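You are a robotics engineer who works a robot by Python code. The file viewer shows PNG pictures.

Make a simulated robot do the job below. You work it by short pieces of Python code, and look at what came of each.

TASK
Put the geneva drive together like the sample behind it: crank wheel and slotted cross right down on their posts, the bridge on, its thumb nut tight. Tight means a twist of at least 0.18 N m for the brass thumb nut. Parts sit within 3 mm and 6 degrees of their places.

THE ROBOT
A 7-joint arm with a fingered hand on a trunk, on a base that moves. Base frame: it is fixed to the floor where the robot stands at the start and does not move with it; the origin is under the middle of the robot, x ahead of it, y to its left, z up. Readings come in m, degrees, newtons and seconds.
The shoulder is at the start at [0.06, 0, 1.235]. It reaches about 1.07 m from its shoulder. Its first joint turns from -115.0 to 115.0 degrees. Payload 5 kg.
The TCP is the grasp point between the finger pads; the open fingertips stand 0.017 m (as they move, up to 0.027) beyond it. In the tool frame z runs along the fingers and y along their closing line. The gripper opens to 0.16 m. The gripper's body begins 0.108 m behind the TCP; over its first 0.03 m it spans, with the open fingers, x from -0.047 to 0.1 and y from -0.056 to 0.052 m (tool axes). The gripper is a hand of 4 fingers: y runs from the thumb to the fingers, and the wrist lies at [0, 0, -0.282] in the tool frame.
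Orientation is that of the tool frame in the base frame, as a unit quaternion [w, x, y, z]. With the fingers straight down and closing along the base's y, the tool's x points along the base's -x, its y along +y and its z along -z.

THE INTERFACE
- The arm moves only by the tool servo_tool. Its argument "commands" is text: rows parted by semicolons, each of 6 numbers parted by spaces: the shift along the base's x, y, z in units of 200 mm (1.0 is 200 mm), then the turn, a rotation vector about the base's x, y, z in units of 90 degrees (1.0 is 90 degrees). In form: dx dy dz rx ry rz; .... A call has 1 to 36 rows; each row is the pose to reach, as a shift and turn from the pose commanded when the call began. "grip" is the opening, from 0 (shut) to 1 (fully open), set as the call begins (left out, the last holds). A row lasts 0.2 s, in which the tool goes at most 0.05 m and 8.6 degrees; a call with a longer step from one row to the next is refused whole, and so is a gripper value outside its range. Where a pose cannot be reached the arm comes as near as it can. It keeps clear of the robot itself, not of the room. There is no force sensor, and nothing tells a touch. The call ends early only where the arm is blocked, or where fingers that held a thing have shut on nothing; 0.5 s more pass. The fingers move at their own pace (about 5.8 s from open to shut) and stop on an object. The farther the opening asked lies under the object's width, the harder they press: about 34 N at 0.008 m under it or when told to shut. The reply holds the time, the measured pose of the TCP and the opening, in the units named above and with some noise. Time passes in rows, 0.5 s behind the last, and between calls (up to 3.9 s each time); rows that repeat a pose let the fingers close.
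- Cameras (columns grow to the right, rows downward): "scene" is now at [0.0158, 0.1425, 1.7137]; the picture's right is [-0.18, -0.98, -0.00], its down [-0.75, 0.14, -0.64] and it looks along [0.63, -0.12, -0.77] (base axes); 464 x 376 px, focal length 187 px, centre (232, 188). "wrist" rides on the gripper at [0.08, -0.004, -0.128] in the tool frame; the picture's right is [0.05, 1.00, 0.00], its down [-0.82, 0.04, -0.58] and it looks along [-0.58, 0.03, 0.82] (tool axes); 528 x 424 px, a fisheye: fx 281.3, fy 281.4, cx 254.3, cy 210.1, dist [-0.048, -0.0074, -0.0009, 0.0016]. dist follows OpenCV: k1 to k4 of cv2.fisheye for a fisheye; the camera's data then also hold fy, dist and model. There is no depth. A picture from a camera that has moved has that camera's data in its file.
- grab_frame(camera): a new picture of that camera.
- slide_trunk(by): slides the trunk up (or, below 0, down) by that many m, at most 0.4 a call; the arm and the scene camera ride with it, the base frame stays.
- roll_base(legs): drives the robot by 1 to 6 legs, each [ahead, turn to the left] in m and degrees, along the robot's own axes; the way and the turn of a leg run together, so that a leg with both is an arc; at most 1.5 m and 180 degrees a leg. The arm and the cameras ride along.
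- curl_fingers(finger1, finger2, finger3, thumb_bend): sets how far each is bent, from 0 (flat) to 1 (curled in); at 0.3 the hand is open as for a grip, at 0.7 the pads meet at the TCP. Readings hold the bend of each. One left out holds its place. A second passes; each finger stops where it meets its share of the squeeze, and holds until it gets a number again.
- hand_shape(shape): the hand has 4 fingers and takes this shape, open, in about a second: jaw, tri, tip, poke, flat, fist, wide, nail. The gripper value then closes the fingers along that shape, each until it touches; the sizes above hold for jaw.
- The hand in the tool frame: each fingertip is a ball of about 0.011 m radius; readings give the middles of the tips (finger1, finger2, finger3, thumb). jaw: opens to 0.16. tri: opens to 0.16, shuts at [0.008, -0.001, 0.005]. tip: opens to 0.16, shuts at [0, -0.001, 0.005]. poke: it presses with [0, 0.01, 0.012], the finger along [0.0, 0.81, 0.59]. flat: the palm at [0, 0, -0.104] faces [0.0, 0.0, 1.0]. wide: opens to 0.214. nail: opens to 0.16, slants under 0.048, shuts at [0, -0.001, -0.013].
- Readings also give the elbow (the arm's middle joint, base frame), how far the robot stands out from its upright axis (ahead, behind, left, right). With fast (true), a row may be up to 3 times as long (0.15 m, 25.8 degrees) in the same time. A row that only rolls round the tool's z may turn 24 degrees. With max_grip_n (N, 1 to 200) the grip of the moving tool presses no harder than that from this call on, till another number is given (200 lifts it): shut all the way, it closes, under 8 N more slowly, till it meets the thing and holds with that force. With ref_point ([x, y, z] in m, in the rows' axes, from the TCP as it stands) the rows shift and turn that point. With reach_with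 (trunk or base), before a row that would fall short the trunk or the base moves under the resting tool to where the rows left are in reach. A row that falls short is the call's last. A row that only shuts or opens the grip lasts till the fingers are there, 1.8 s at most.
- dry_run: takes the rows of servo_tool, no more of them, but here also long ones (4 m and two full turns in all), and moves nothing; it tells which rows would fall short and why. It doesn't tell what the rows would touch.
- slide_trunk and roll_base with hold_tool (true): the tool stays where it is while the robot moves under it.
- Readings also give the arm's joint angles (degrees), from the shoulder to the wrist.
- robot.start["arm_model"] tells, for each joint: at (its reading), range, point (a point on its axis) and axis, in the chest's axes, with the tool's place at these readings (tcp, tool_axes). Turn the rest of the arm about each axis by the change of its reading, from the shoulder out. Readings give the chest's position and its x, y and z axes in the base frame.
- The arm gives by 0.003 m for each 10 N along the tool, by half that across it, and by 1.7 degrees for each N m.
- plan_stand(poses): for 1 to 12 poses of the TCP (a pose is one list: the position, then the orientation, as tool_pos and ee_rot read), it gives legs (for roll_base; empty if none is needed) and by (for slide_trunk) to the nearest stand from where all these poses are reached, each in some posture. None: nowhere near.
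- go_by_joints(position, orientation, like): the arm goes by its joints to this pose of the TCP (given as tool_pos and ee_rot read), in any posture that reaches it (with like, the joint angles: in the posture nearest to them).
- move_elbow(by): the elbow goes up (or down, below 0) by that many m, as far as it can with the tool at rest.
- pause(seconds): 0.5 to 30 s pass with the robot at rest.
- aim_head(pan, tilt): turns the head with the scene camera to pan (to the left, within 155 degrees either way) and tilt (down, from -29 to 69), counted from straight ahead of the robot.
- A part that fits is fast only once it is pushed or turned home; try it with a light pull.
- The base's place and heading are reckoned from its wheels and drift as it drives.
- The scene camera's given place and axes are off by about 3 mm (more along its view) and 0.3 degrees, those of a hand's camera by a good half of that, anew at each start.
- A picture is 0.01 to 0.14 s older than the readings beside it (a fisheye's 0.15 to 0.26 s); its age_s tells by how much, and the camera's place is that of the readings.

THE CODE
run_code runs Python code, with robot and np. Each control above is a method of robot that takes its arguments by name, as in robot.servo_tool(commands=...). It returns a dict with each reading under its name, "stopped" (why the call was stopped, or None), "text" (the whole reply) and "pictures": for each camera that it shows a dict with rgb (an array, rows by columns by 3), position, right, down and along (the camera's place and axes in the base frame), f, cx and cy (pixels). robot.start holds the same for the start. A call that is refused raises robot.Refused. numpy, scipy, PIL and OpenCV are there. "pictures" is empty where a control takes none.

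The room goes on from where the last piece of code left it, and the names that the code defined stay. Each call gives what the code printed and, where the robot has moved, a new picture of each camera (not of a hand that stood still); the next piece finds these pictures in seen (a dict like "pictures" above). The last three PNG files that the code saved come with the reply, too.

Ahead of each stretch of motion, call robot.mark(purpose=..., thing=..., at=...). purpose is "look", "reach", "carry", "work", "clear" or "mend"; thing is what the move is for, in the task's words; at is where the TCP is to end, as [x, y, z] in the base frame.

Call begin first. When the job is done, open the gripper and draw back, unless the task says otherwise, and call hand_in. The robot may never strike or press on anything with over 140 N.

Request:
begin()

```text
The code runs in /workdir/runs/start0.
clock: 0.0
tool_pos: [0.0541, -0.4717, 1.0261]
ee_rot: [0.0, 0.0, 1.0, 0.0]
grip_width: 0.16
shape: jaw
bend: [0.3, 0.3, 0.3, 0.3]
fingertips: [[0.0299, 0.09, 0.0069], [-0.0006, 0.0907, 0.0068], [-0.0301, 0.0907, 0.0062], [0.0002, -0.0921, 0.0038]]
joint angles: [39.2, 40.4, -64.6, 116.6, 29.4, 63.1, 123.9]
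elbow: [0.2411, -0.1913, 1.5192]
trunk travel left (down, up): [-0.844, 0.146]
robot x, y, heading: [0.0003, -0.0018, 0.0]
stands out: [0.325, 0.302, 0.345, 0.58]
chest position: [0.0005, -0.0002, 1.234]
chest axes: [[1.0, 0.0, 0.0], [0.0, 1.0, 0.0001], [0.0, -0.0001, 1.0]]
head pan, tilt: [-10.4, 50.0]
at 0 s; pictures: scene, wrist
```

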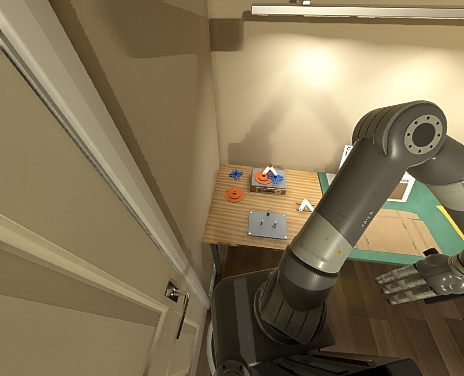

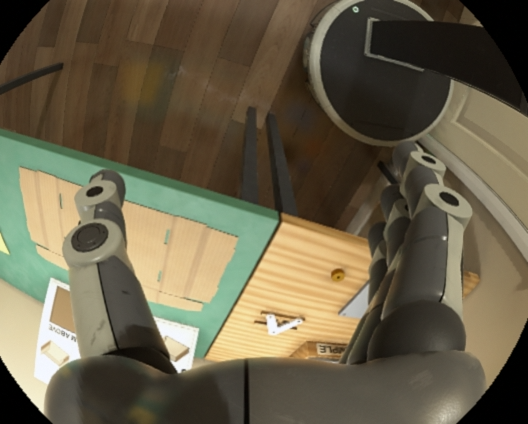

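```python
from PIL import Image
import cv2
print({k:v for k,v in robot.start.items() if k not in('pictures','text')})
for c,p in robot.start['pictures'].items():
    print(c,{k:v for k,v in p.items() if k!='rgb'})
def save(p,name,box=None,s=4):
    im=p['rgb'] if isinstance(p,dict) else p
    if box: im=im[box[1]:box[3],box[0]:box[2]]
    im=cv2.resize(np.asarray(im).astype(np.uint8),None,fx=s,fy=s,interpolation=cv2.INTER_CUBIC)
    Image.fromarray(im).save(name)
P=robot.start['pictures']
save(P['scene'],'a.png',(200,140,340,260),8)
save(P['wrist'],'b.png',(200,200,400,380),5)
```

```text
{'stopped': None, 'clock': 0.0, 'tool_pos': [0.0541, -0.4717, 1.0261], 'ee_rot': [0.0, 0.0, 1.0, 0.0], 'grip_width': 0.16, 'shape': 'jaw', 'bend': [0.3, 0.3, 0.3, 0.3], 'fingertips': [[0.0299, 0.09, 0.0069], [-0.0006, 0.0907, 0.0068], [-0.0301, 0.0907, 0.0062], [0.0002, -0.0921, 0.0038]], 'joint angles': [39.2, 40.4, -64.6, 116.6, 29.4, 63.1, 123.9], 'elbow': [0.2411, -0.1913, 1.5192], 'trunk travel left (down, up)': [-0.844, 0.146], 'robot x, y, heading': [0.0003, -0.0018, 0.0], 'stands out': [0.325, 0.302, 0.345, 0.58], 'chest position': [0.0005, -0.0002, 1.234], 'chest axes': [[1.0, 0.0, 0.0], [0.0, 1.0, 0.0001], [0.0, -0.0001, 1.0]], 'head pan, tilt': [-10.4, 50.0], 'arm_model': {'at': [39.2, 40.41, -64.59, 116.59, 29.42, 63.09, 123.86], 'range': [[-112.0, 112.0], [-18.0, 155.0], [-147.0, 147.0], [2.0, 147.0], [-164.0, 164.0], [-164.0, 164.0], [-172.0, 172.0]], 'point': [[0.06, 0.0001, -0.0999], [0.06, 0.0001, 0.0001], [0.1183, -0.0474, 0.0884], [0.2418, -0.1942, 0.2837], [0.1899, -0.3036, 0.2315], [0.0538, -0.4713, 0.0739], [0.0538, -0.4713, 0.0039]], 'axis': [[0.0, -0.0001, -1.0], [0.6321, 0.7749, -0.0001], [0.5024, -0.4097, 0.7614], [0.8041, -0.1023, -0.5856], [-0.509, -0.6272,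 -0.5895], [0.4825, -0.7193, -0.4998], [0.0002, -0.0003, -1.0]], 'slides': [False, False, False, False, False, False, False], 'tcp': [0.0539, -0.4714, -0.2078], 'tool_axes': [[-1.0, 0.0001, -0.0002], [0.0001, 1.0, -0.0003], [0.0002, -0.0003, -1.0]]}}
scene {'position': array([0.0158, 0.1425, 1.7137]), 'right': array([-1.800e-01, -9.837e-01, -1.000e-04]), 'down': array([-0.7539,  0.138 , -0.6424]), 'along': array([ 0.6319, -0.1156, -0.7664]), 'f': 187.4, 'cx': 232.0, 'cy': 188.0, 'age_s': 0.015}
wrist {'position': array([-0.0275, -0.4762,  1.1553]), 'right': array([-0.0519,  0.9987, -0.0011]), 'down': array([0.8149, 0.043 , 0.578 ]), 'along': array([ 0.5773,  0.0291, -0.816 ]), 'f': 281.3, 'cx': 254.3, 'cy': 210.1, 'fy': 281.4, 'dist': array([-0.048 , -0.0074, -0.0009,  0.0016]), 'model': 'fisheye', 'age_s': 0.181}
at 0 s; pictures: a.png, b.png
```

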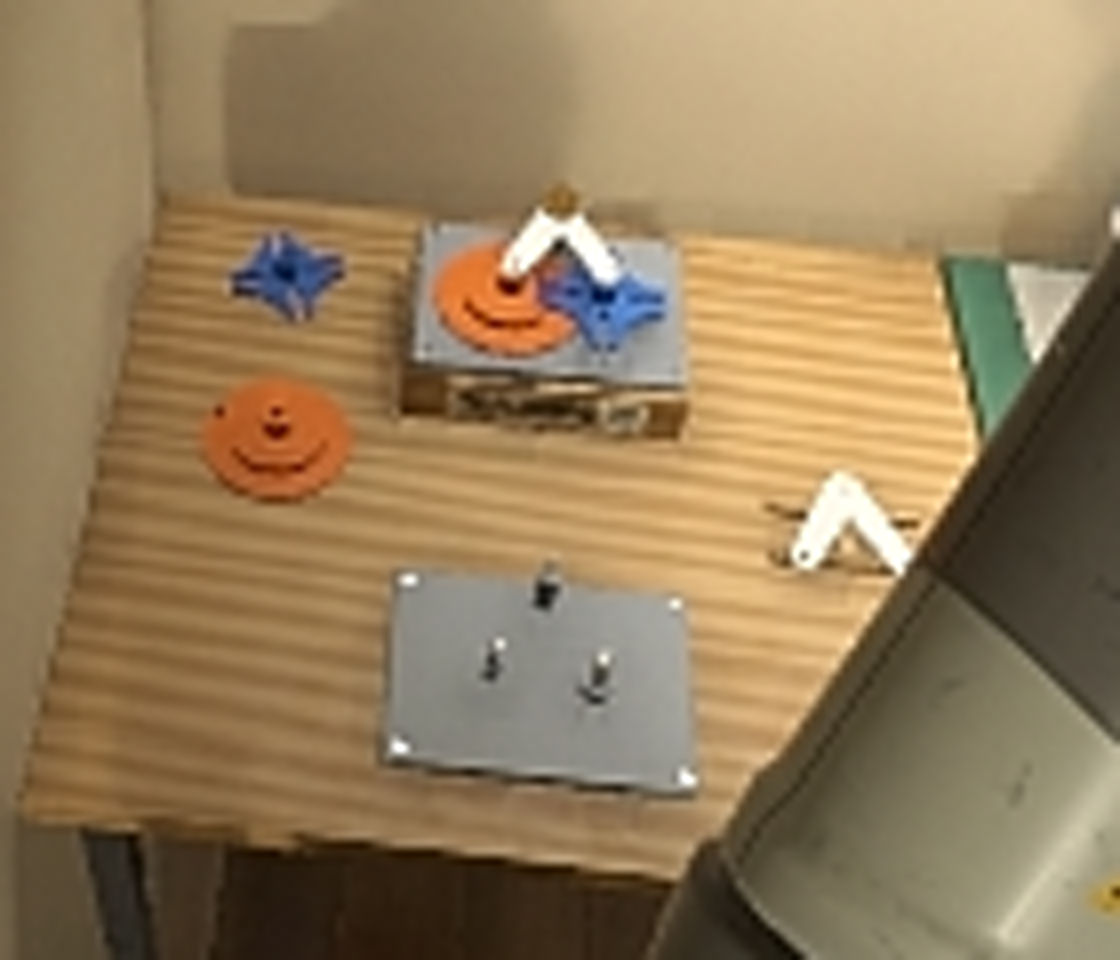

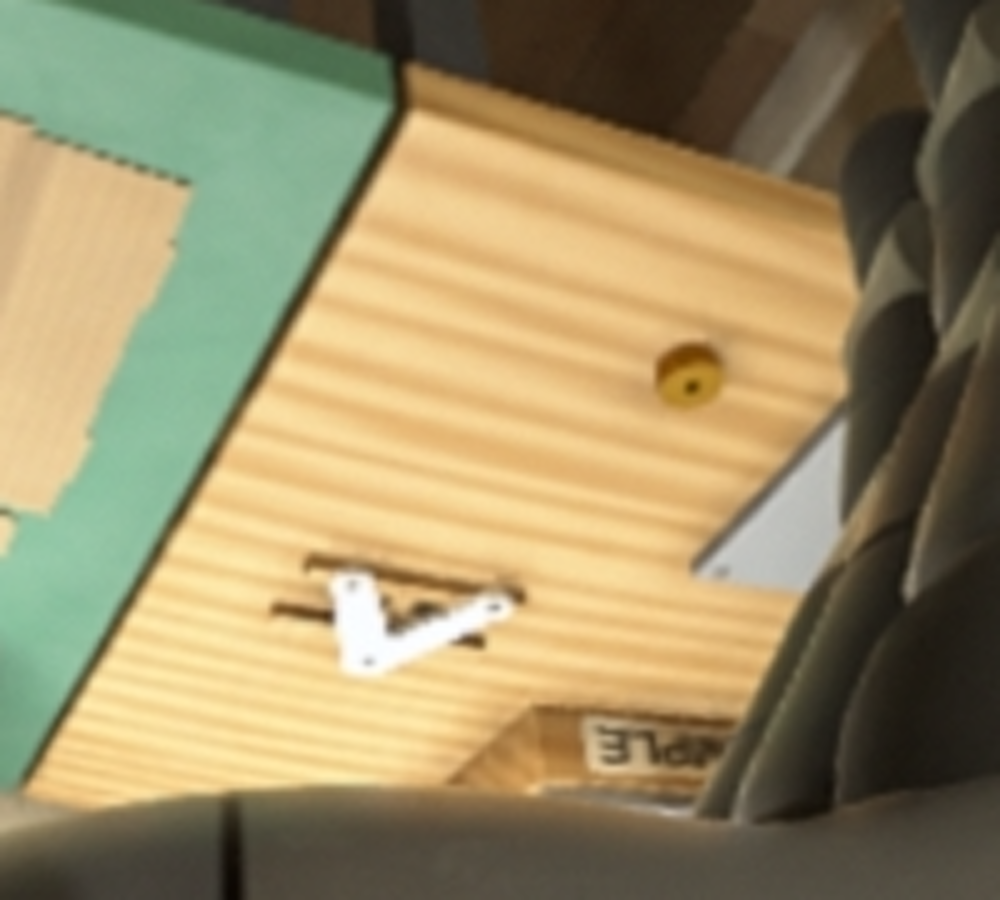

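```python
from scipy.spatial.transform import Rotation as Rot
def axes(p): return np.array([p['right'],p['down'],p['along']]).T
def ray(p,u,v):
    if p.get('model')=='fisheye':
        x=(u-p['cx'])/p['f']; y=(v-p['cy'])/p['fy']; td=np.hypot(x,y); t=td; k=p['dist']
        for i in range(20):
            t=td/(1+k[0]*t**2+k[1]*t**4+k[2]*t**6+k[3]*t**8)
        d=np.array([np.sin(t)*x/max(td,1e-9),np.sin(t)*y/max(td,1e-9),np.cos(t)])
    else:
        d=np.array([(u-p['cx'])/p['f'],(v-p['cy'])/p['f'],1.])
    d=axes(p)@d
    return d/np.linalg.norm(d)
def proj(p,X):
    X=np.atleast_2d(X); c=(X-p['position'])@axes(p)
    if p.get('model')=='fisheye':
        r=np.hypot(c[:,0],c[:,1]); t=np.arctan2(r,c[:,2]); k=p['dist']
        td=t*(1+k[0]*t**2+k[1]*t**4+k[2]*t**6+k[3]*t**8)
        r=np.maximum(r,1e-9)
        return np.c_[p['cx']+p['f']*td*c[:,0]/r,p['cy']+p['fy']*td*c[:,1]/r]
    return np.c_[p['cx']+p['f']*c[:,0]/c[:,2],p['cy']+p['f']*c[:,1]/c[:,2]]
def onz(p,u,v,z):
    d=ray(p,u,v); return p['position']+d*(z-p['position'][2])/d[2]
def tri(obs):
    A=np.zeros((3,3));b=np.zeros(3)
    for p,u,v in obs:
        d=ray(p,u,v); M=np.eye(3)-np.outer(d,d); A+=M; b+=M@p['position']
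    X=np.linalg.solve(A,b)
    return X,[np.round(proj(p,X)[0]-[u,v],2) for p,u,v in obs]
np.set_printoptions(precision=4,suppress=True,linewidth=160)
S0,W0=P['scene'],P['wrist']
sa=lambda x,y:(200+(x+.5)/8-.5,140+(y+.5)/8-.5)
wb=lambda x,y:(200+(x+.5)/5-.5,200+(y+.5)/5-.5)
print(tri([(S0,*sa(803,556)),(W0,*wb(494,607))]))
print(tri([(S0,*sa(843,485)),(W0,*wb(367,660))]))
print(tri([(S0,*sa(688,596)),(W0,*wb(697,574))]))
print(tri([(S0,*sa(682,438)),(W0,*wb(535,708))]))
```

```text
(array([ 0.5324, -0.3467,  0.809 ]), [array([-0.32,  0.57]), array([-0.97,  1.27])])
(array([ 0.5865, -0.4015,  0.8078]), [array([-0.44,  0.65]), array([-1.18,  1.43])])
(array([ 0.5135, -0.2522,  0.8086]), [array([-0.43,  0.93]), array([-1.39,  2.02])])
(array([ 0.6539, -0.302 ,  0.8028]), [array([-0.39,  0.65]), array([-1.04,  1.32])])
at 0 s; pictures: none, as the robot has not moved
```

```python
for n,(x,y),z in [('crank',(277,437),.805),('cross',(287,275),.805),('plateFL',(383,762),.808),('plateFR',(698,792),.808),('plateBR',(688,596),.808),('plateBL',(395,570),.808),('post1',(490,675),.808),('post2',(595,690),.808),('post3',(543,603),.808),('tableFL',(20,818),.8),('tableBL',(160,200),.8),('tableBR',(940,255),.8),('sampleFL',(398,415),.8),('sampleFR',(682,438),.8)]:
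    print(n,onz(S0,*sa(x,y),z))
print('nut',onz(W0,*wb(691,385),.812))
print(onz(W0,*wb(408,105),.8))
```

```text
crank [0.7137 0.0011 0.805 ]
cross [ 0.8827 -0.0397  0.805 ]
plateFL [ 0.4348 -0.016   0.808 ]
plateFR [ 0.378  -0.2103  0.808 ]
plateBR [ 0.5192 -0.2571  0.808 ]
plateBL [ 0.5775 -0.0588  0.808 ]
post1 [ 0.4838 -0.1022  0.808 ]
post2 [ 0.46   -0.1687  0.808 ]
post3 [ 0.532  -0.1547  0.808 ]
tableFL [0.4426 0.2205 0.8   ]
tableBL [0.9989 0.0525 0.8   ]
tableBR [ 0.81   -0.5969  0.8   ]
sampleFL [ 0.722 -0.097  0.8  ]
sampleFR [ 0.6602 -0.3076  0.8   ]
nut [ 0.3635 -0.2953  0.812 ]
[ 0.2421 -0.4196  0.8   ]
at 0 s; pictures: none, as the robot has not moved
```

```python
R0=Rot.from_quat([0,1,0,0])
def Ry(yaw,tilt=0): return Rot.from_euler('z',yaw,degrees=True)*Rot.from_euler('y',tilt,degrees=True)*R0
def q2R(q): return Rot.from_quat([q[1],q[2],q[3],q[0]])
def R2q(R): q=R.as_quat(); return [q[3],q[0],q[1],q[2]]
CMD={'p':np.array([0.054,-0.4715,1.026]),'R':R0}
LOG=[]
def mkrows(wps,v=0.035,w=7.0,ease=True,hold=0):
    # wps: list of (p,R)
    pts=[(CMD['p'],CMD['R'])]+[(np.array(p,float),R) for p,R in wps]
    cost=[max(np.linalg.norm(b[0]-a[0])/v,np.degrees((b[1]*a[1].inv()).magnitude())/w,1e-6) for a,b in zip(pts[:-1],pts[1:])]
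    cum=np.r_[0,np.cumsum(cost)]; T=cum[-1]
    n=max(1,int(np.ceil(T-1e-6)))
    if ease and n>=3:
        wts=np.r_[0.5,np.ones(n-1),0.5]
    else: wts=np.ones(n)
    ss=np.cumsum(wts)/wts.sum()*T
    out=[]
    for s in ss:
        i=min(np.searchsorted(cum,s-1e-9)-1,len(cost)-1); i=max(i,0); f=min(1,(s-cum[i])/cost[i])
        a,b=pts[i],pts[i+1]
        out.append((a[0]+f*(b[0]-a[0]),Rot.from_rotvec(f*(b[1]*a[1].inv()).as_rotvec())*a[1]))
    out+= [out[-1]]*hold
    return out
def rowtxt(poses):
    return '; '.join(' '.join('%.5f'%x for x in np.r_[(p-CMD['p'])/0.2,np.degrees((R*CMD['R'].inv()).as_rotvec())/90]) for p,R in poses)
def show(r):
    R=q2R(r['ee_rot']); e=(R*R0.inv()).as_euler('ZYX',degrees=True)
    print('t',r['clock'],'stopped',r['stopped'],'pos',r['tool_pos'],'ypr',np.round(e,2),'err mm',np.round((np.array(r['tool_pos'])-CMD['p'])*1000,1),'w',r['grip_width'])
    print('  tips',r['fingertips'],'bend',r['bend']); print('  q',r['joint angles'],'elbow',r['elbow'],'chest',r['chest position'])
def go(wps,v=0.035,w=7.0,hold=0,ease=True,**kw):
    poses=mkrows(wps,v,w,ease,hold)
    r=robot.servo_tool(commands=rowtxt(poses),**kw)
    CMD['p'],CMD['R']=poses[-1]
    LOG.append(r); show(r)
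    if r['stopped']: print(r['text'])
    return r
def dry(wps,v=0.05,w=8):
    r=robot.dry_run(commands=rowtxt(mkrows(wps,v,w,False))); print(r['text'])
YT=-17
dry([([0.36,-0.2,0.97],Ry(YT)),([0.47,-0.14,0.91],Ry(YT)),([0.66,-0.18,0.98],Ry(YT)),([0.71,0,0.9],Ry(YT)),([0.71,0,0.82],Ry(YT)),([0.88,-0.04,0.82],Ry(YT))],v=0.1)
for yaw in (-17,-60,30):
  print(robot.plan_stand(poses=[[0.883,-0.04,0.82]+R2q(Ry(yaw)),[0.883,-0.04,0.92]+R2q(Ry(yaw)),[0.714,0,0.82]+R2q(Ry(yaw)),[0.47,-0.14,0.85]+R2q(Ry(yaw)),[0.36,-0.3,0.81]+R2q(Ry(yaw))])['text'])
```

```text
would fall short: row 9, 10, 11, 12, 13 (row 9: the arm would meet the robot's body; short by 0.044 m and 0.0 degrees; no clear posture reaches the last pose from here; it does with the base 0.1 m ahead and 0.0 to the left and the trunk moved by -0.15; it does with the tool turned by [14.0, -26.0, 0.0] degrees about the base axes; with reach_with the robot looks for a place from which the rows are in reach)
fingertips at the last pose, as now bent (base frame): [[0.878, 0.055, 0.814], [0.906, 0.046, 0.814], [0.935, 0.037, 0.814], [0.853, -0.128, 0.817]]
legs: [[0.0, -26.6], [0.1677, 0.0], [0.0, 26.6]]
by: 0.1
legs: [[0.0, -26.6], [0.1677, 0.0], [0.0, 26.6]]
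by: 0.1
legs: [[0.0, -26.6], [0.1677, 0.0], [0.0, 26.6]]
by: 0.1
at 0 s; pictures: scene, wrist
```

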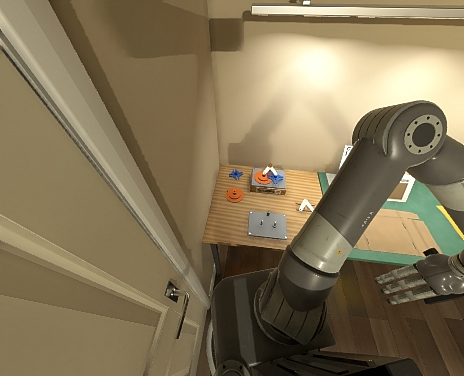

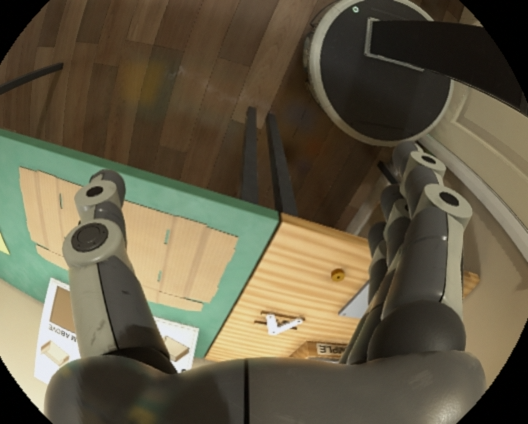

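```python
save(W0,'a.png',(228,0,528,260),4)
save(S0,'b.png',(130,200,400,376),4)
```

```text
at 0 s; pictures: a.png, b.png
```

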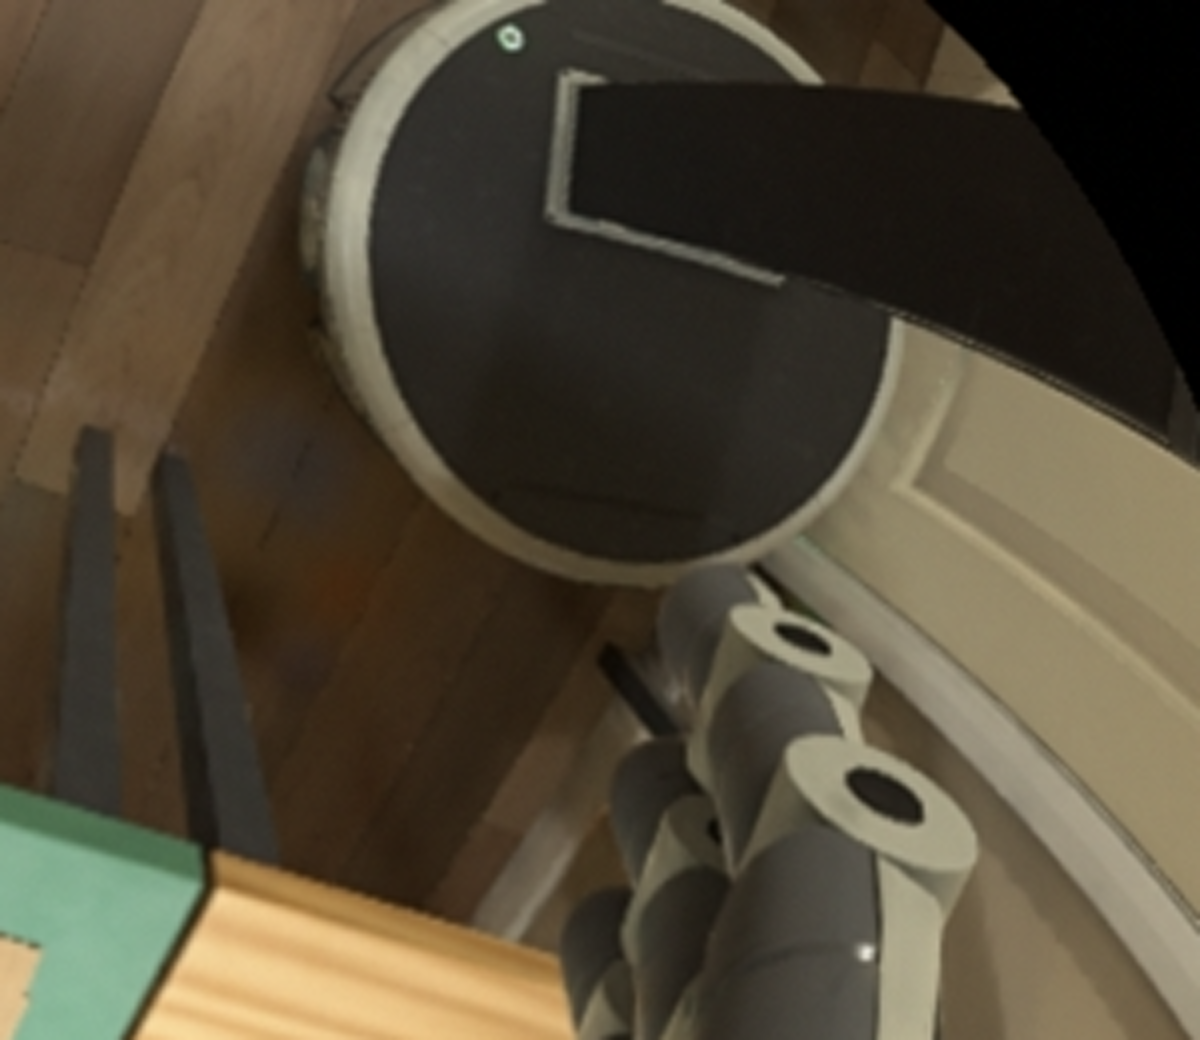

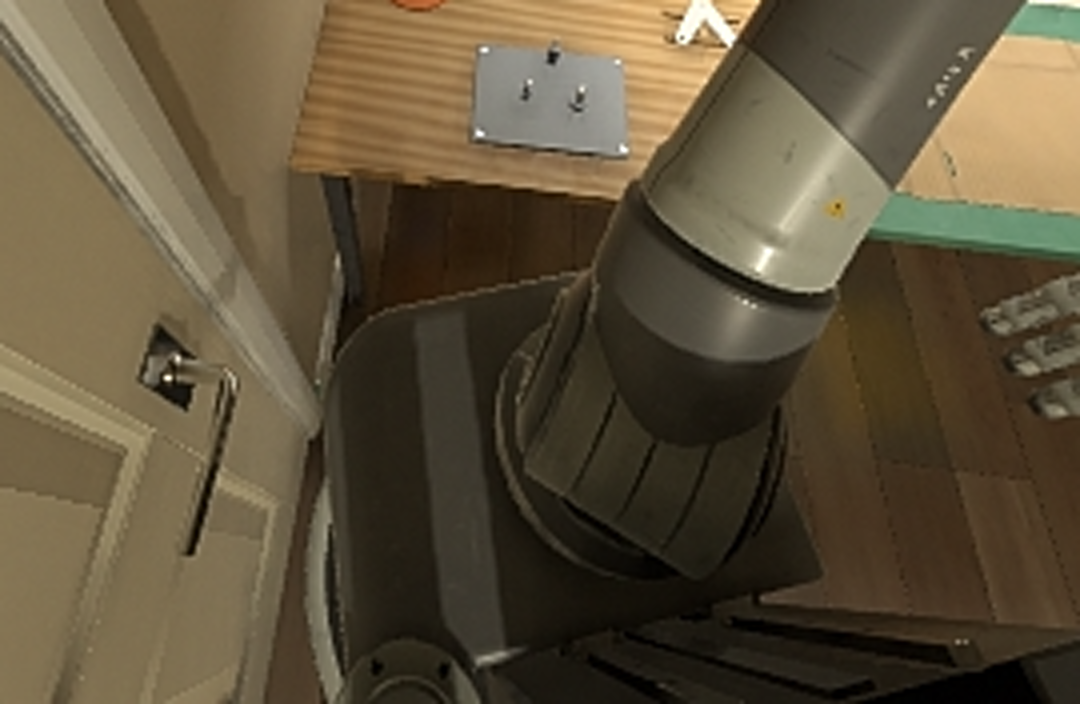

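```python
wa=lambda x,y:(228+x/4,y/4); sb=lambda x,y:(130+x/4,200+y/4)
print('leg R',onz(W0,*wa(172,455),0),'leg L',onz(W0,*wa(605,652),0),onz(S0,*sb(352,303),0))
print('wall foot',onz(W0,*wa(475,915),0),onz(W0,*wa(610,710),0),onz(S0,*sb(320,430),0),onz(S0,*sb(265,690),0),onz(S0,*sb(308,440),0))
for z in(.2,.25,.3): print('base',[onz(W0,*wa(*a),z) for a in[(335,250),(620,585),(900,350)]])
for z in (1.0,1.05): print('handle',onz(S0,*sb(230,375),z),onz(S0,*sb(190,552),z),onz(S0,*sb(165,368),z))
for a in [(370,320),(330,400),(580,272),(820,575),(345,660)]: print('chest',onz(S0,*sb(*a),1.13))
AM=robot.start['arm_model']
def fk(q):
    pts=[np.array(p) for p in AM['point']]+[np.array(AM['tcp'])]; ax=[np.array(a) for a in AM['axis']]; T=np.array(AM['tool_axes']).T
    for i in range(7):
        R=Rot.from_rotvec(ax[i]/np.linalg.norm(ax[i])*np.radians(q[i]-AM['at'][i]))
        for j in range(i+1,8): pts[j]=pts[i]+R.apply(pts[j]-pts[i])
        for j in range(i+1,7): ax[j]=R.apply(ax[j])
        T=R.as_matrix()@T
    return pts,T
pts,T=fk(AM['at']); print(np.linalg.norm(pts[3]-pts[1]),np.linalg.norm(pts[5]-pts[3]))
```

```text
leg R [ 0.29   -0.3906  0.    ] leg L [0.4763 0.1598 0.    ] [0.4852 0.1786 0.    ]
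wall foot [0.8891 0.0822 0.    ] [0.5553 0.1899 0.    ] [0.2669 0.2706 0.    ] [-0.0773  0.3972  0.    ] [0.2547 0.2951 0.    ]
base [array([ 0.0349, -0.2818,  0.2   ]), array([0.3145, 0.0474, 0.2   ]), array([-0.0078,  0.3374,  0.2   ])]
base [array([ 0.0316, -0.292 ,  0.25  ]), array([0.2966, 0.02  , 0.25  ]), array([-0.0088,  0.2948,  0.25  ])]
base [array([ 0.0283, -0.3021,  0.3   ]), array([ 0.2787, -0.0074,  0.3   ]), array([-0.0099,  0.2523,  0.3   ])]
handle [0.1734 0.2663 1.    ] [0.0608 0.2991 1.    ] [0.1886 0.3204 1.    ]
handle [0.1623 0.2577 1.05  ] [0.0577 0.2881 1.05  ] [0.1765 0.3079 1.05  ]
chest [0.162  0.1436 1.13  ]
chest [0.1173 0.1776 1.13  ]
chest [ 0.1665 -0.0159  1.13  ]
chest [-0.0262 -0.1006  1.13  ]
chest [-0.0118  0.1839  1.13  ]
0.3888864744369493 0.39515117360321733
at 0 s; pictures: none, as the robot has not moved
```

```python
for p in ([0.6,-0.1,0.95],[0.65,-0.1,0.95],[0.7,-0.1,0.95],[0.6,-0.1,0.82],[0.65,-0.1,0.82],[0.7,-0.1,0.82],[0.75,-0.1,0.82],[0.5,-0.5,0.82],[0.3,-0.1,0.81],[0.25,-0.1,0.81]):
    r=robot.dry_run(commands=rowtxt(mkrows([([0.36,-0.3,0.97],Ry(YT)),(p,Ry(YT))],0.05,8,False))); print(p,r['text'].split('\n')[0])
```

```text
[0.6, -0.1, 0.95] would fall short: row 14 (row 14: the arm would meet the robot's body; short by 0.006 m and 0.0 degrees; another posture of the arm reaches the last pose; with reach_with the robot looks for a place from which the rows are in reach)
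[0.65, -0.1, 0.95] would fall short: row 15 (row 15: the arm would meet the robot's body; short by 0.036 m and 0.0 degrees; another posture of the arm reaches the last pose; with reach_with the robot looks for a place from which the rows are in reach)
[0.7, -0.1, 0.95] would fall short: row 15, 16 (row 15: the arm would meet the robot's body; short by 0.026 m and 0.0 degrees; another posture of the arm reaches the last pose; with reach_with the robot looks for a place from which the rows are in reach)
[0.6, -0.1, 0.82] would fall short: row 13, 14, 15 (row 13: the arm would meet the robot's body; short by 0.019 m and 0.0 degrees; another posture of the arm reaches the last pose; with reach_with the robot looks for a place from which the rows are in reach)
[0.65, -0.1, 0.82] would fall short: row 13, 14, 15 (row 13: the arm would meet the robot's body; short by 0.046 m and 0.0 degrees; another posture of the arm reaches the last pose; with reach_with the robot looks for a place from which the rows are in reach)
[0.7, -0.1, 0.82] would fall short: row 13, 14, 15, 16 (row 13: the arm would meet the robot's body; short by 0.033 m and 0.0 degrees; another posture of the arm reaches the last pose; with reach_with the robot looks for a place from which the rows are in reach)
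[0.75, -0.1, 0.82] would fall short: row 13, 14, 15, 16, 17 (row 13: the arm would meet the robot's body; short by 0.024 m and 0.0 degrees; another posture of the arm reaches the last pose; with reach_with the robot looks for a place from which the rows are in reach)
[0.5, -0.5, 0.82] every row is in reach
[0.3, -0.1, 0.81] every row is in reach
[0.25, -0.1, 0.81] would fall short: row 12, 13 (row 12: joint 4 at its end (1 is at the shoulder); short by 0.048 m and 0.0 degrees; the last pose is in reach with the trunk moved by 0.1 m; with reach_with the robot looks for a place from which the rows are in reach)
at 0 s; pictures: scene, wrist
```

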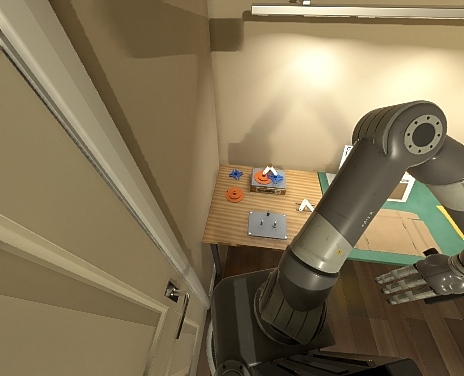

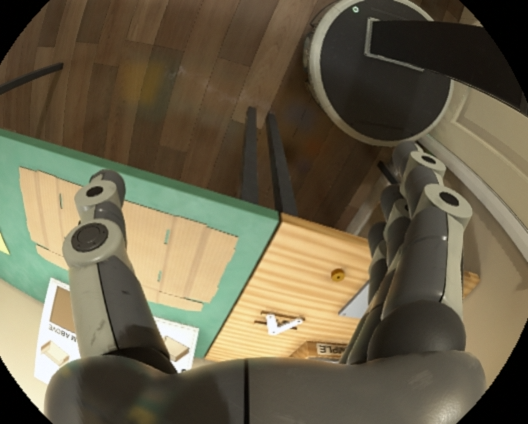

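```python
from scipy.optimize import least_squares
def ik(p,R,q0,base=(0,0,0),cz=1.234,q3=0):
    Rb=Rot.from_euler('z',base[2],degrees=True)
    pl=Rb.inv().apply(np.array(p)-[base[0],base[1],cz]); Rl=Rb.inv()*R
    def f(q):
        pts,T=fk(q)
        return np.r_[(pts[7]-pl)*100,(Rot.from_matrix(T)*Rl.inv()).as_rotvec()*20,(q[2]-q3)*0.1]
    s=least_squares(f,q0); q=s.x.copy(); q[6]=(q[6]+180)%360-180
    return np.round(q,1),round(s.cost,4)
for yaw in(-17,-60,-107,30,73,163):
    print(yaw,ik([0.47,-0.14,0.9],Ry(yaw),[0,40,0,100,0,40,0]))
print(ik([0.054,-0.47,1.026],Ry(0),[90,40,0,100,0,40,100]))
```

```text
-17 (array([ 18.9,  34.2,  -0. , 123.9,  -6.4,  25.3, -98.3]), np.float64(0.0))
-60 (array([ 18.9,  34.2,  -0. , 123.9,  -6.4,  25.3, -55.3]), np.float64(0.0))
-107 (array([ 18.9,  34.2,   0. , 123.9,  -6.4,  25.3,  -8.3]), np.float64(0.0))
30 (array([  18.9,   34.2,    0. ,  123.9,   -6.4,   25.3, -145.3]), np.float64(0.0))
73 (array([ 18.9,  34.2,  -0. , 123.9,  -6.4,  25.3, 171.7]), np.float64(0.0))
163 (array([ 18.9,  34.2,   0. , 123.9,  -6.4,  25.3,  81.7]), np.float64(0.0))
(array([ 90.7,  22. ,   0. , 116.8, -12.5,  47.9, 166.7]), np.float64(0.0))
at 0 s; pictures: none, as the robot has not moved
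```

```python
for h,d in ((-20,0.12),(-20,0.14),(-20,0.16),(-26,0.15)):
  b=(d*np.cos(np.radians(h)),d*np.sin(np.radians(h)),h)
  for cz in (1.234,1.30):
    print(h,d,cz)
    for p in ([0.883,-0.04,0.82],[0.883,-0.04,0.95],[0.3635,-0.295,0.81],[0.3635,-0.295,0.88],[0.46,-0.17,0.9]):
        print('   ',p,ik(p,Ry(YT),[0,40,0,100,0,40,-90],b,cz))
print(onz(W0,62,65,0))
```

```text
-20 0.12 1.234
    [0.883, -0.04, 0.82] (array([-21.7,  72.3,   0. ,  55.8, -16.3,  60.6, -87.6]), np.float64(0.0))
    [0.883, -0.04, 0.95] (array([-21.7,  59.8,  -0. ,  60.3, -19.4,  70.4, -90.7]), np.float64(0.0))
    [0.3635, -0.295, 0.81] (array([  30.2,   43.6,    0. ,  140.9,    1.2,   -5.3, -121.8]), np.float64(0.0))
    [0.3635, -0.295, 0.88] (array([  30.2,   30. ,   -0. ,  144.6,   -1.5,    6.2, -124.9]), np.float64(0.0))
    [0.46, -0.17, 0.9] (array([  0.5,  26.4,  -0. , 144.2,  -2.7,  10.8, -96.2]), np.float64(0.0))
-20 0.12 1.3
    [0.883, -0.04, 0.82] (array([-21.7,  80.5,   0. ,  49.7, -15.6,  58.3, -86.8]), np.float64(0.0))
    [0.883, -0.04, 0.95] (array([-21.7,  65.6,  -0. ,  59.2, -17.6,  64.7, -88.8]), np.float64(0.0))
    [0.3635, -0.295, 0.81] (array([  30.2,   55.8,    0. ,  135.5,    3.2,  -13.1, -119.9]), np.float64(0.0))
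    [0.3635, -0.295, 0.88] (array([  30.2,   42.9,    0. ,  141.2,    1.1,   -4.7, -121.9]), np.float64(0.0))
    [0.46, -0.17, 0.9] (array([  0.5,  39.1,  -0. , 141.4,  -0.7,  -0.7, -92.4]), np.float64(0.0))
-20 0.14 1.234
    [0.883, -0.04, 0.82] (array([-22.3,  69.3,   0. ,  62.4, -15. ,  56.4, -85.7]), np.float64(0.0))
    [0.883, -0.04, 0.95] (array([-22.3,  56.6,  -0. ,  66.5, -18.2,  66.7, -88.9]), np.float64(0.0))
    [0.3635, -0.295, 0.81] (array([  32.2,   43.6,   -0. ,  143.4,    2. ,   -8.1, -123.1]), np.float64(0.0))
    [0.3635, -0.295, 0.88] (array([  32.2,   29.4,   -0. ,  147.3,   -0.8,    3.9, -126.3]), np.float64(0.0))
    [0.46, -0.17, 0.9] (array([  0.5,  25.4,   0. , 147.4,  -2. ,   8.4, -95.7]), np.float64(0.0))
-20 0.14 1.3
    [0.883, -0.04, 0.82] (array([-22.3,  77.2,   0. ,  57. , -14.1,  53.4, -84.8]), np.float64(0.0))
    [0.883, -0.04, 0.95] (array([-22.3,  62.6,   0. ,  65.5, -16.3,  60.7, -87. ]), np.float64(0.0))
    [0.3635, -0.295, 0.81] (array([  32.2,   56.1,    0. ,  137.8,    4. ,  -16.2, -121.2]), np.float64(0.0))
    [0.3635, -0.295, 0.88] (array([  32.2,   42.9,   -0. ,  143.7,    1.8,   -7.5, -123.3]), np.float64(0.0))
    [0.46, -0.17, 0.9] (array([  0.5,  38.9,  -0. , 144.4,   0.8,  -3.8, -92.4]), np.float64(0.0))
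-20 0.16 1.234
    [0.883, -0.04, 0.82] (array([-23. ,  66.6,   0. ,  68.3, -13.9,  52.6, -83.9]), np.float64(0.0))
    [0.883, -0.04, 0.95] (array([-23. ,  53.8,  -0. ,  72.1, -17.1,  63.3, -87.2]), np.float64(0.0))
    [0.3635, -0.295, 0.81] (array([  34.5,   43.8,   -0. ,  145.8,    2.7,  -11. , -124.7]), np.float64(0.0))
    [0.3635, -0.295, 0.88] (array([  34.5,   28.9,   -0. ,  149.8,   -0.1,    1.5, -128.2]), np.float64(0.0))
    [0.46, -0.17, 0.9] (array([  0.5,  24.5,  -0. , 150.5,  -1.4,   5.9, -95.1]), np.float64(0.0))
-20 0.16 1.3
    [0.883, -0.04, 0.82] (array([-23. ,  74.4,   0. ,  63.3, -12.9,  49.3, -82.9]), np.float64(0.0))
    [0.883, -0.04, 0.95] (array([-23. ,  59.9,   0. ,  71.1, -15.2,  57.2, -85.3]), np.float64(0.0))
    [0.3635, -0.295, 0.81] (array([  34.5,   56.7,    0. ,  140. ,    4.8,  -19.3, -122.6]), np.float64(0.0))
    [0.3635, -0.295, 0.88] (array([  34.5,   43. ,   -0. ,  146.1,    2.6,  -10.4, -124.8]), np.float64(0.0))
    [0.46, -0.17, 0.9] (array([  0.5,  38.8,   0. , 147.4,   1.7,  -7.1, -91.7]), np.float64(0.0))
-26 0.15 1.234
    [0.883, -0.04, 0.82] (array([-30.3,  69.4,   0. ,  62.3, -15. ,  56.5, -83.8]), np.float64(0.0))
    [0.883, -0.04, 0.95] (array([-30.3,  56.7,   0. ,  66.4, -18.2,  66.8, -87. ]), np.float64(0.0))
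    [0.3635, -0.295, 0.81] (array([  23.3,   43.8,   -0. ,  146.1,    2.8,  -11.4, -119.4]), np.float64(0.0))
    [0.3635, -0.295, 0.88] (array([  23.3,   28.8,   -0. ,  150.1,    0.1,    1.2, -123. ]), np.float64(0.0))
    [0.46, -0.17, 0.9] (array([-10. ,  25. ,  -0. , 148.6,  -1.8,   7.4, -91. ]), np.float64(0.0))
-26 0.15 1.3
    [0.883, -0.04, 0.82] (array([-30.3,  77.3,  -0. ,  56.8, -14.2,  53.6, -82.9]), np.float64(0.0))
    [0.883, -0.04, 0.95] (array([-30.3,  62.7,  -0. ,  65.3, -16.4,  60.9, -85.1]), np.float64(0.0))
    [0.3635, -0.295, 0.81] (array([  23.3,   56.7,   -0. ,  140.3,    4.9,  -19.7, -117.3]), np.float64(0.0))
    [0.3635, -0.295, 0.88] (array([  23.3,   43. ,    0. ,  146.4,    2.7,  -10.8, -119.5]), np.float64(0.0))
    [0.46, -0.17, 0.9] (array([-10. ,  38.8,   0. , 145.6, 178.7,   5.1,  89.6]), np.float64(0.0))
[-0.0116 -1.3987  0.    ]
at 0 s; pictures: none, as the robot has not moved
```

```python
h,d=-20,0.11
b=(d*np.cos(np.radians(h)),d*np.sin(np.radians(h)),h)
for q3 in (-40,-20,20,35):
    print(q3); q=[0,40,q3,100,0,40,-90]
    for p in ([0.883,-0.04,0.82],[0.714,0,0.85],[0.53,-0.155,0.87],[0.46,-0.17,0.9],[0.44,-0.17,0.98],[0.3635,-0.295,0.81],[0.55,-0.38,0.82]):
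        q,c=ik(p,Ry(YT),q,b,1.304,q3); e=fk(q)[0][3]
        print('   ',p,q,c,Rot.from_euler('z',h,degrees=True).apply(e)+[b[0],b[1],1.304])
```

```text
-40
    [0.883, -0.04, 0.82] [ -36.3   88.4  -40.    44.9   29.9   68.8 -107.7] 0.0 [0.5389 0.0263 1.2846]
    [0.714, 0, 0.85] [ -56.1   69.1  -40.    95.4   51.7   48.6 -123.7] 0.0 [0.4755 0.1407 1.4138]
    [0.53, -0.155, 0.87] [ -44.1   58.5  -40.   128.2   79.4   38.6 -171.7] 0.0 [0.4857 0.0599 1.4804]
    [0.46, -0.17, 0.9] [-40.1  51.1 -40.  139.7  86.6  35.  174. ] 0.0 [0.4691 0.0281 1.5235]
    [0.44, -0.17, 0.98] [ -36.9   30.6  -40.   145.8   57.7   24.8 -160.6] 0.0 [ 0.3806 -0.0175  1.6217]
    [0.3635, -0.295, 0.81] [-16.7  72.4 -40.  134.  102.2  49.7 133.8] 0.0 [ 0.5356 -0.1052  1.3922]
    [0.55, -0.38, 0.82] [ -13.7   70.8  -40.   103.5   64.4   45.  -178.9] 0.0 [ 0.5301 -0.1245  1.4027]
-20
    [0.883, -0.04, 0.82] [-29.3  84.4 -20.   44.9   7.9  63.  -98.2] 0.0 [ 0.5455 -0.0086  1.3048]
    [0.714, 0, 0.85] [ -41.5   61.4  -20.    95.4   28.1   34.7 -103.5] 0.0 [0.4974 0.0604 1.4566]
    [0.53, -0.155, 0.87] [ -24.8   49.4  -20.   128.2   70.4   18.1 -160.4] 0.0 [ 0.4777 -0.0449  1.5276]
    [0.46, -0.17, 0.9] [-19.8  42.4 -20.  139.7  87.7  15.4 176.2] 0.0 [ 0.4481 -0.0726  1.5647]
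    [0.44, -0.17, 0.98] [ -17.6   25.4  -20.   145.8   36.4   15.2 -136.8] 0.0 [ 0.3586 -0.0799  1.6376]
    [0.3635, -0.295, 0.81] [  6.8  59.8 -20.  134.  -49.6 -24.2 -50.1] 0.0 [ 0.4688 -0.2293  1.4666]
    [0.55, -0.38, 0.82] [   2.6   62.1  -20.   103.5 -123.8  -27.2   34.8] 0.0 [ 0.4863 -0.2086  1.4523]
20
    [0.883, -0.04, 0.82] [-13.6  84.4  20.   44.9 -42.   63.  -79.1] 0.0 [ 0.5475 -0.088   1.3048]
    [0.714, 0, 0.85] [-10.5  61.4  20.   95.4 -45.9  34.7 -48.3] 0.0 [ 0.5146 -0.1037  1.4566]
    [0.53, -0.155, 0.87] [ 14.1  49.4  20.  128.2 -79.4  18.  -24. ] 0.0 [ 0.4306 -0.2251  1.5276]
    [0.46, -0.17, 0.9] [ 20.7  42.4  20.  139.7 -95.5  15.4 -10.9] 0.0 [ 0.3872 -0.2358  1.5647]
    [0.44, -0.17, 0.98] [ 21.2  25.4  20.  145.9 -43.9  15.2 -60.4] 0.0 [ 0.3188 -0.1793  1.6376]
    [0.3635, -0.295, 0.81] [  51.8   59.8   20.   134.  -130.4   24.2  -14.5] 0.0 [ 0.2829 -0.3892  1.4666]
    [0.55, -0.38, 0.82] [ 36.5  62.1  20.  103.5 -56.2  27.2 -79.8] 0.0 [ 0.3693 -0.3502  1.4523]
35
    [0.883, -0.04, 0.82] [ -8.2  87.2  35.   44.9 -61.3  67.1 -74.3] 0.0 [ 0.5442 -0.1152  1.2906]
    [0.714, 0, 0.85] [  0.6  66.6  35.   95.4 -69.9  44.4 -37.6] 0.0 [ 0.5122 -0.1663  1.428 ]
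    [0.53, -0.155, 0.87] [ 28.7  55.4  35.  128.2 -94.9  32.7 -22.3] 0.0 [ 0.3991 -0.2962  1.4971]
    [0.46, -0.17, 0.9] [  35.9   48.1   35.   139.7 -101.9   29.4  -16.4] 0.0 [ 0.3521 -0.3017  1.5383]
    [0.44, -0.17, 0.98] [ 35.6  28.8  35.  145.9 -64.7  21.7 -44.8] 0.0 [ 0.2998 -0.2225  1.6275]
    [0.3635, -0.295, 0.81] [  69.3   68.    35.   134.  -126.7   42.1  -37.5] 0.0 [ 0.1869 -0.4286  1.419 ]
    [0.55, -0.38, 0.82] [ 48.8  68.   35.  103.5 -80.9  39.8 -70.4] 0.0 [ 0.315  -0.3956  1.419 ]
at 0 s; pictures: none, as the robot has not moved
```

```python
robot.mark(purpose='reach',thing='crank wheel',at=[0.44,-0.15,0.94])
r=robot.roll_base(legs=[[0,-20],[0.11,0]],hold_tool=True); print(r['text'])
r=robot.slide_trunk(by=0.07); print(r['text'])
```

```text
clock: 5.8
tool_pos: [0.0544, -0.4712, 1.0259]
ee_rot: [-0.002, 0.0, 1.0, -0.002]
grip_width: 0.16
shape: jaw
bend: [0.3, 0.3, 0.3, 0.3]
fingertips: [[0.0299, 0.09, 0.0069], [-0.0006, 0.0907, 0.0068], [-0.0301, 0.0907, 0.0062], [0.0002, -0.0921, 0.0038]]
joint angles: [29.7, 33.2, -64.5, 124.6, 26.8, 55.8, 114.6]
elbow: [0.2787, -0.2515, 1.55]
trunk travel left (down, up): [-0.844, 0.146]
robot x, y, heading: [0.1033, -0.0371, -19.6]
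stands out: [0.319, 0.302, 0.345, 0.531]
chest position: [0.1034, -0.0366, 1.2352]
chest axes: [[0.9404, -0.34, -0.0005], [0.34, 0.9404, 0.0], [0.0005, -0.0002, 1.0]]
head pan, tilt: [-10.4, 50.0]
clock: 7.2
tool_pos: [0.0545, -0.4703, 1.0969]
ee_rot: [-0.002, 0.0, 1.0, -0.001]
grip_width: 0.16
shape: jaw
bend: [0.3, 0.3, 0.3, 0.3]
fingertips: [[0.0298, 0.0905, 0.0056], [0.0001, 0.0897, 0.0053], [-0.0298, 0.0898, 0.0064], [0.0002, -0.0921, 0.0038]]
joint angles: [29.8, 33.2, -64.4, 124.5, 26.7, 55.8, 114.7]
elbow: [0.2798, -0.2529, 1.6208]
trunk travel left (down, up): [-0.914, 0.076]
robot x, y, heading: [0.1031, -0.037, -19.6]
stands out: [0.318, 0.302, 0.345, 0.531]
chest position: [0.1031, -0.0371, 1.3039]
chest axes: [[0.9404, -0.34, -0.0001], [0.34, 0.9404, 0.0001], [0.0, -0.0001, 1.0]]
head pan, tilt: [-10.4, 50.0]
at 7 s; pictures: scene, wrist
```

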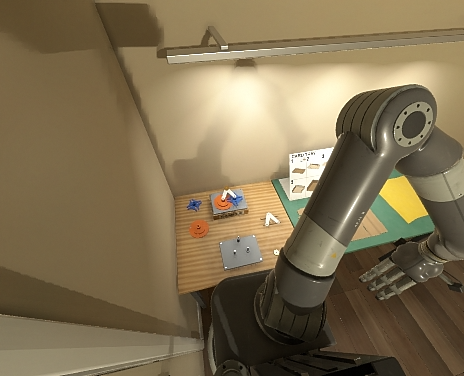

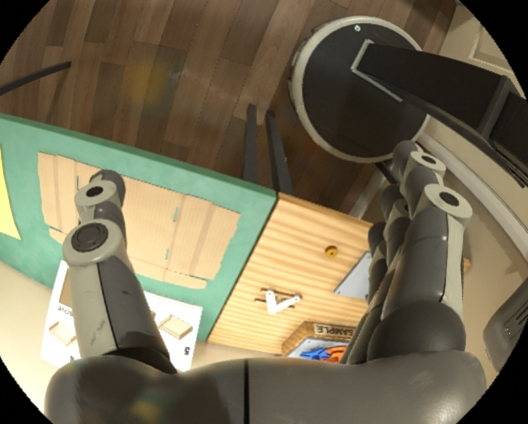

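```python
S1,W1=seen['scene'],seen['wrist']
B=(0.1032,-0.037,-19.88); CZ=1.304
tp=[0.445,-0.135,0.94]
q1,c=ik(tp,Ry(YT),[35,35,30,143,-80,25,-30],B,CZ,30); print(q1,c)
q0=np.array(r['joint angles'])
ok=True
for f in np.linspace(0,1,9):
    pts,T=fk(q0+f*(q1-q0)); Rb=Rot.from_euler('z',B[2],degrees=True)
    t=Rb.apply(pts[7])+[B[0],B[1],CZ]
    print(t,Rb.apply(T[:,2])); ok&=t[2]>0.92
if ok:
    r=robot.go_by_joints(position=tp,orientation=R2q(Ry(YT)),like=[float(x) for x in q1])
    CMD['p']=np.array(tp);CMD['R']=Ry(YT); show(r)
```

```text
[ 25.3  36.3  30.  145.5 -88.4  20.  -15.2] 0.0
[ 0.0533 -0.4714  1.0957] [-0.0038 -0.0014 -1.    ]
[ 0.0899 -0.4216  1.0535] [-0.1202  0.1826 -0.9758]
[ 0.1179 -0.3856  1.025 ] [-0.2693  0.2577 -0.9279]
[ 0.1484 -0.3639  1.0024] [-0.3981  0.2261 -0.889 ]
[ 0.1908 -0.3491  0.9808] [-0.4606  0.1223 -0.8791]
[ 0.2488 -0.3286  0.9596] [-0.4331  0.0006 -0.9013]
[ 0.3184 -0.2899  0.9423] [-0.3219 -0.0825 -0.9432]
[ 0.3887 -0.2253  0.9341] [-0.1609 -0.0864 -0.9832]
[ 0.4448 -0.135   0.9399] [-0.0002  0.0009 -1.    ]
t 11.5 stopped None pos [0.4456, -0.135, 0.9395] ypr [-16.68  -0.11   0.02] err mm [ 0.6  0.  -0.5] w 0.16
  tips [[0.0298, 0.0905, 0.0056], [0.0001, 0.0897, 0.0053], [-0.0298, 0.0898, 0.0064], [0.0002, -0.0921, 0.0038]] bend [0.3, 0.3, 0.3, 0.3]
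  q [22.7, 35.8, 27.4, 145.5, -88.4, 18.2, -14.0] elbow [0.3579, -0.2149, 1.5962] chest [0.1031, -0.0373, 1.3044]
at 11 s; pictures: scene, wrist
```

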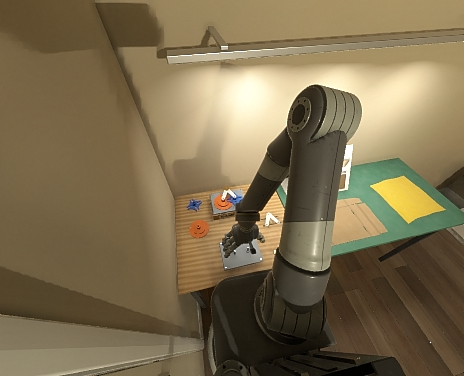

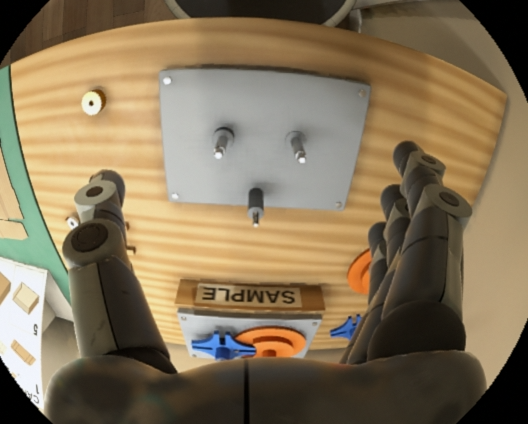

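```python
V={}
def snap(name,n=10,cam='wrist',verbose=False):
    rs=[robot.grab_frame(camera=cam) for i in range(n)]
    ps=[r['pictures'][cam] for r in rs]
    p=dict(ps[-1]); p['rgb']=np.mean([x['rgb'].astype(np.float32) for x in ps],0)
    p['position']=np.mean([x['position'] for x in ps],0)
    Rs=Rot.from_matrix([axes(x) for x in ps]); M=Rs.mean().as_matrix()
    p['right'],p['down'],p['along']=M.T
    if verbose: print(rs[0]['text']); print(np.std([x['position'] for x in ps],0), np.degrees((Rs*Rs.mean().inv()).as_rotvec()).std(0))
    if 'tool_pos' in rs[0]:
        p['tp']=np.mean([r['tool_pos'] for r in rs],0); p['tR']=Rot.concatenate([q2R(r['ee_rot']) for r in rs]).mean(); p['tips']=np.mean([r['fingertips'] for r in rs],0)
    p['cp']=CMD['p'].copy(); p['cR']=CMD['R']
    V[name]=p; return p
p=snap('A',10,verbose=True)
print(p['position'],p.get('tp'))
save(p,'a.png',(150,55,380,245),5)
save(p,'b.png',(165,265,375,365),6)
save(p,'c.png',(70,80,120,125),12)
```

```text
taken
[0. 0. 0.] [0. 0. 0.]
[ 0.3668 -0.1162  1.0699] None
at 11 s; pictures: a.png, b.png, c.png
```

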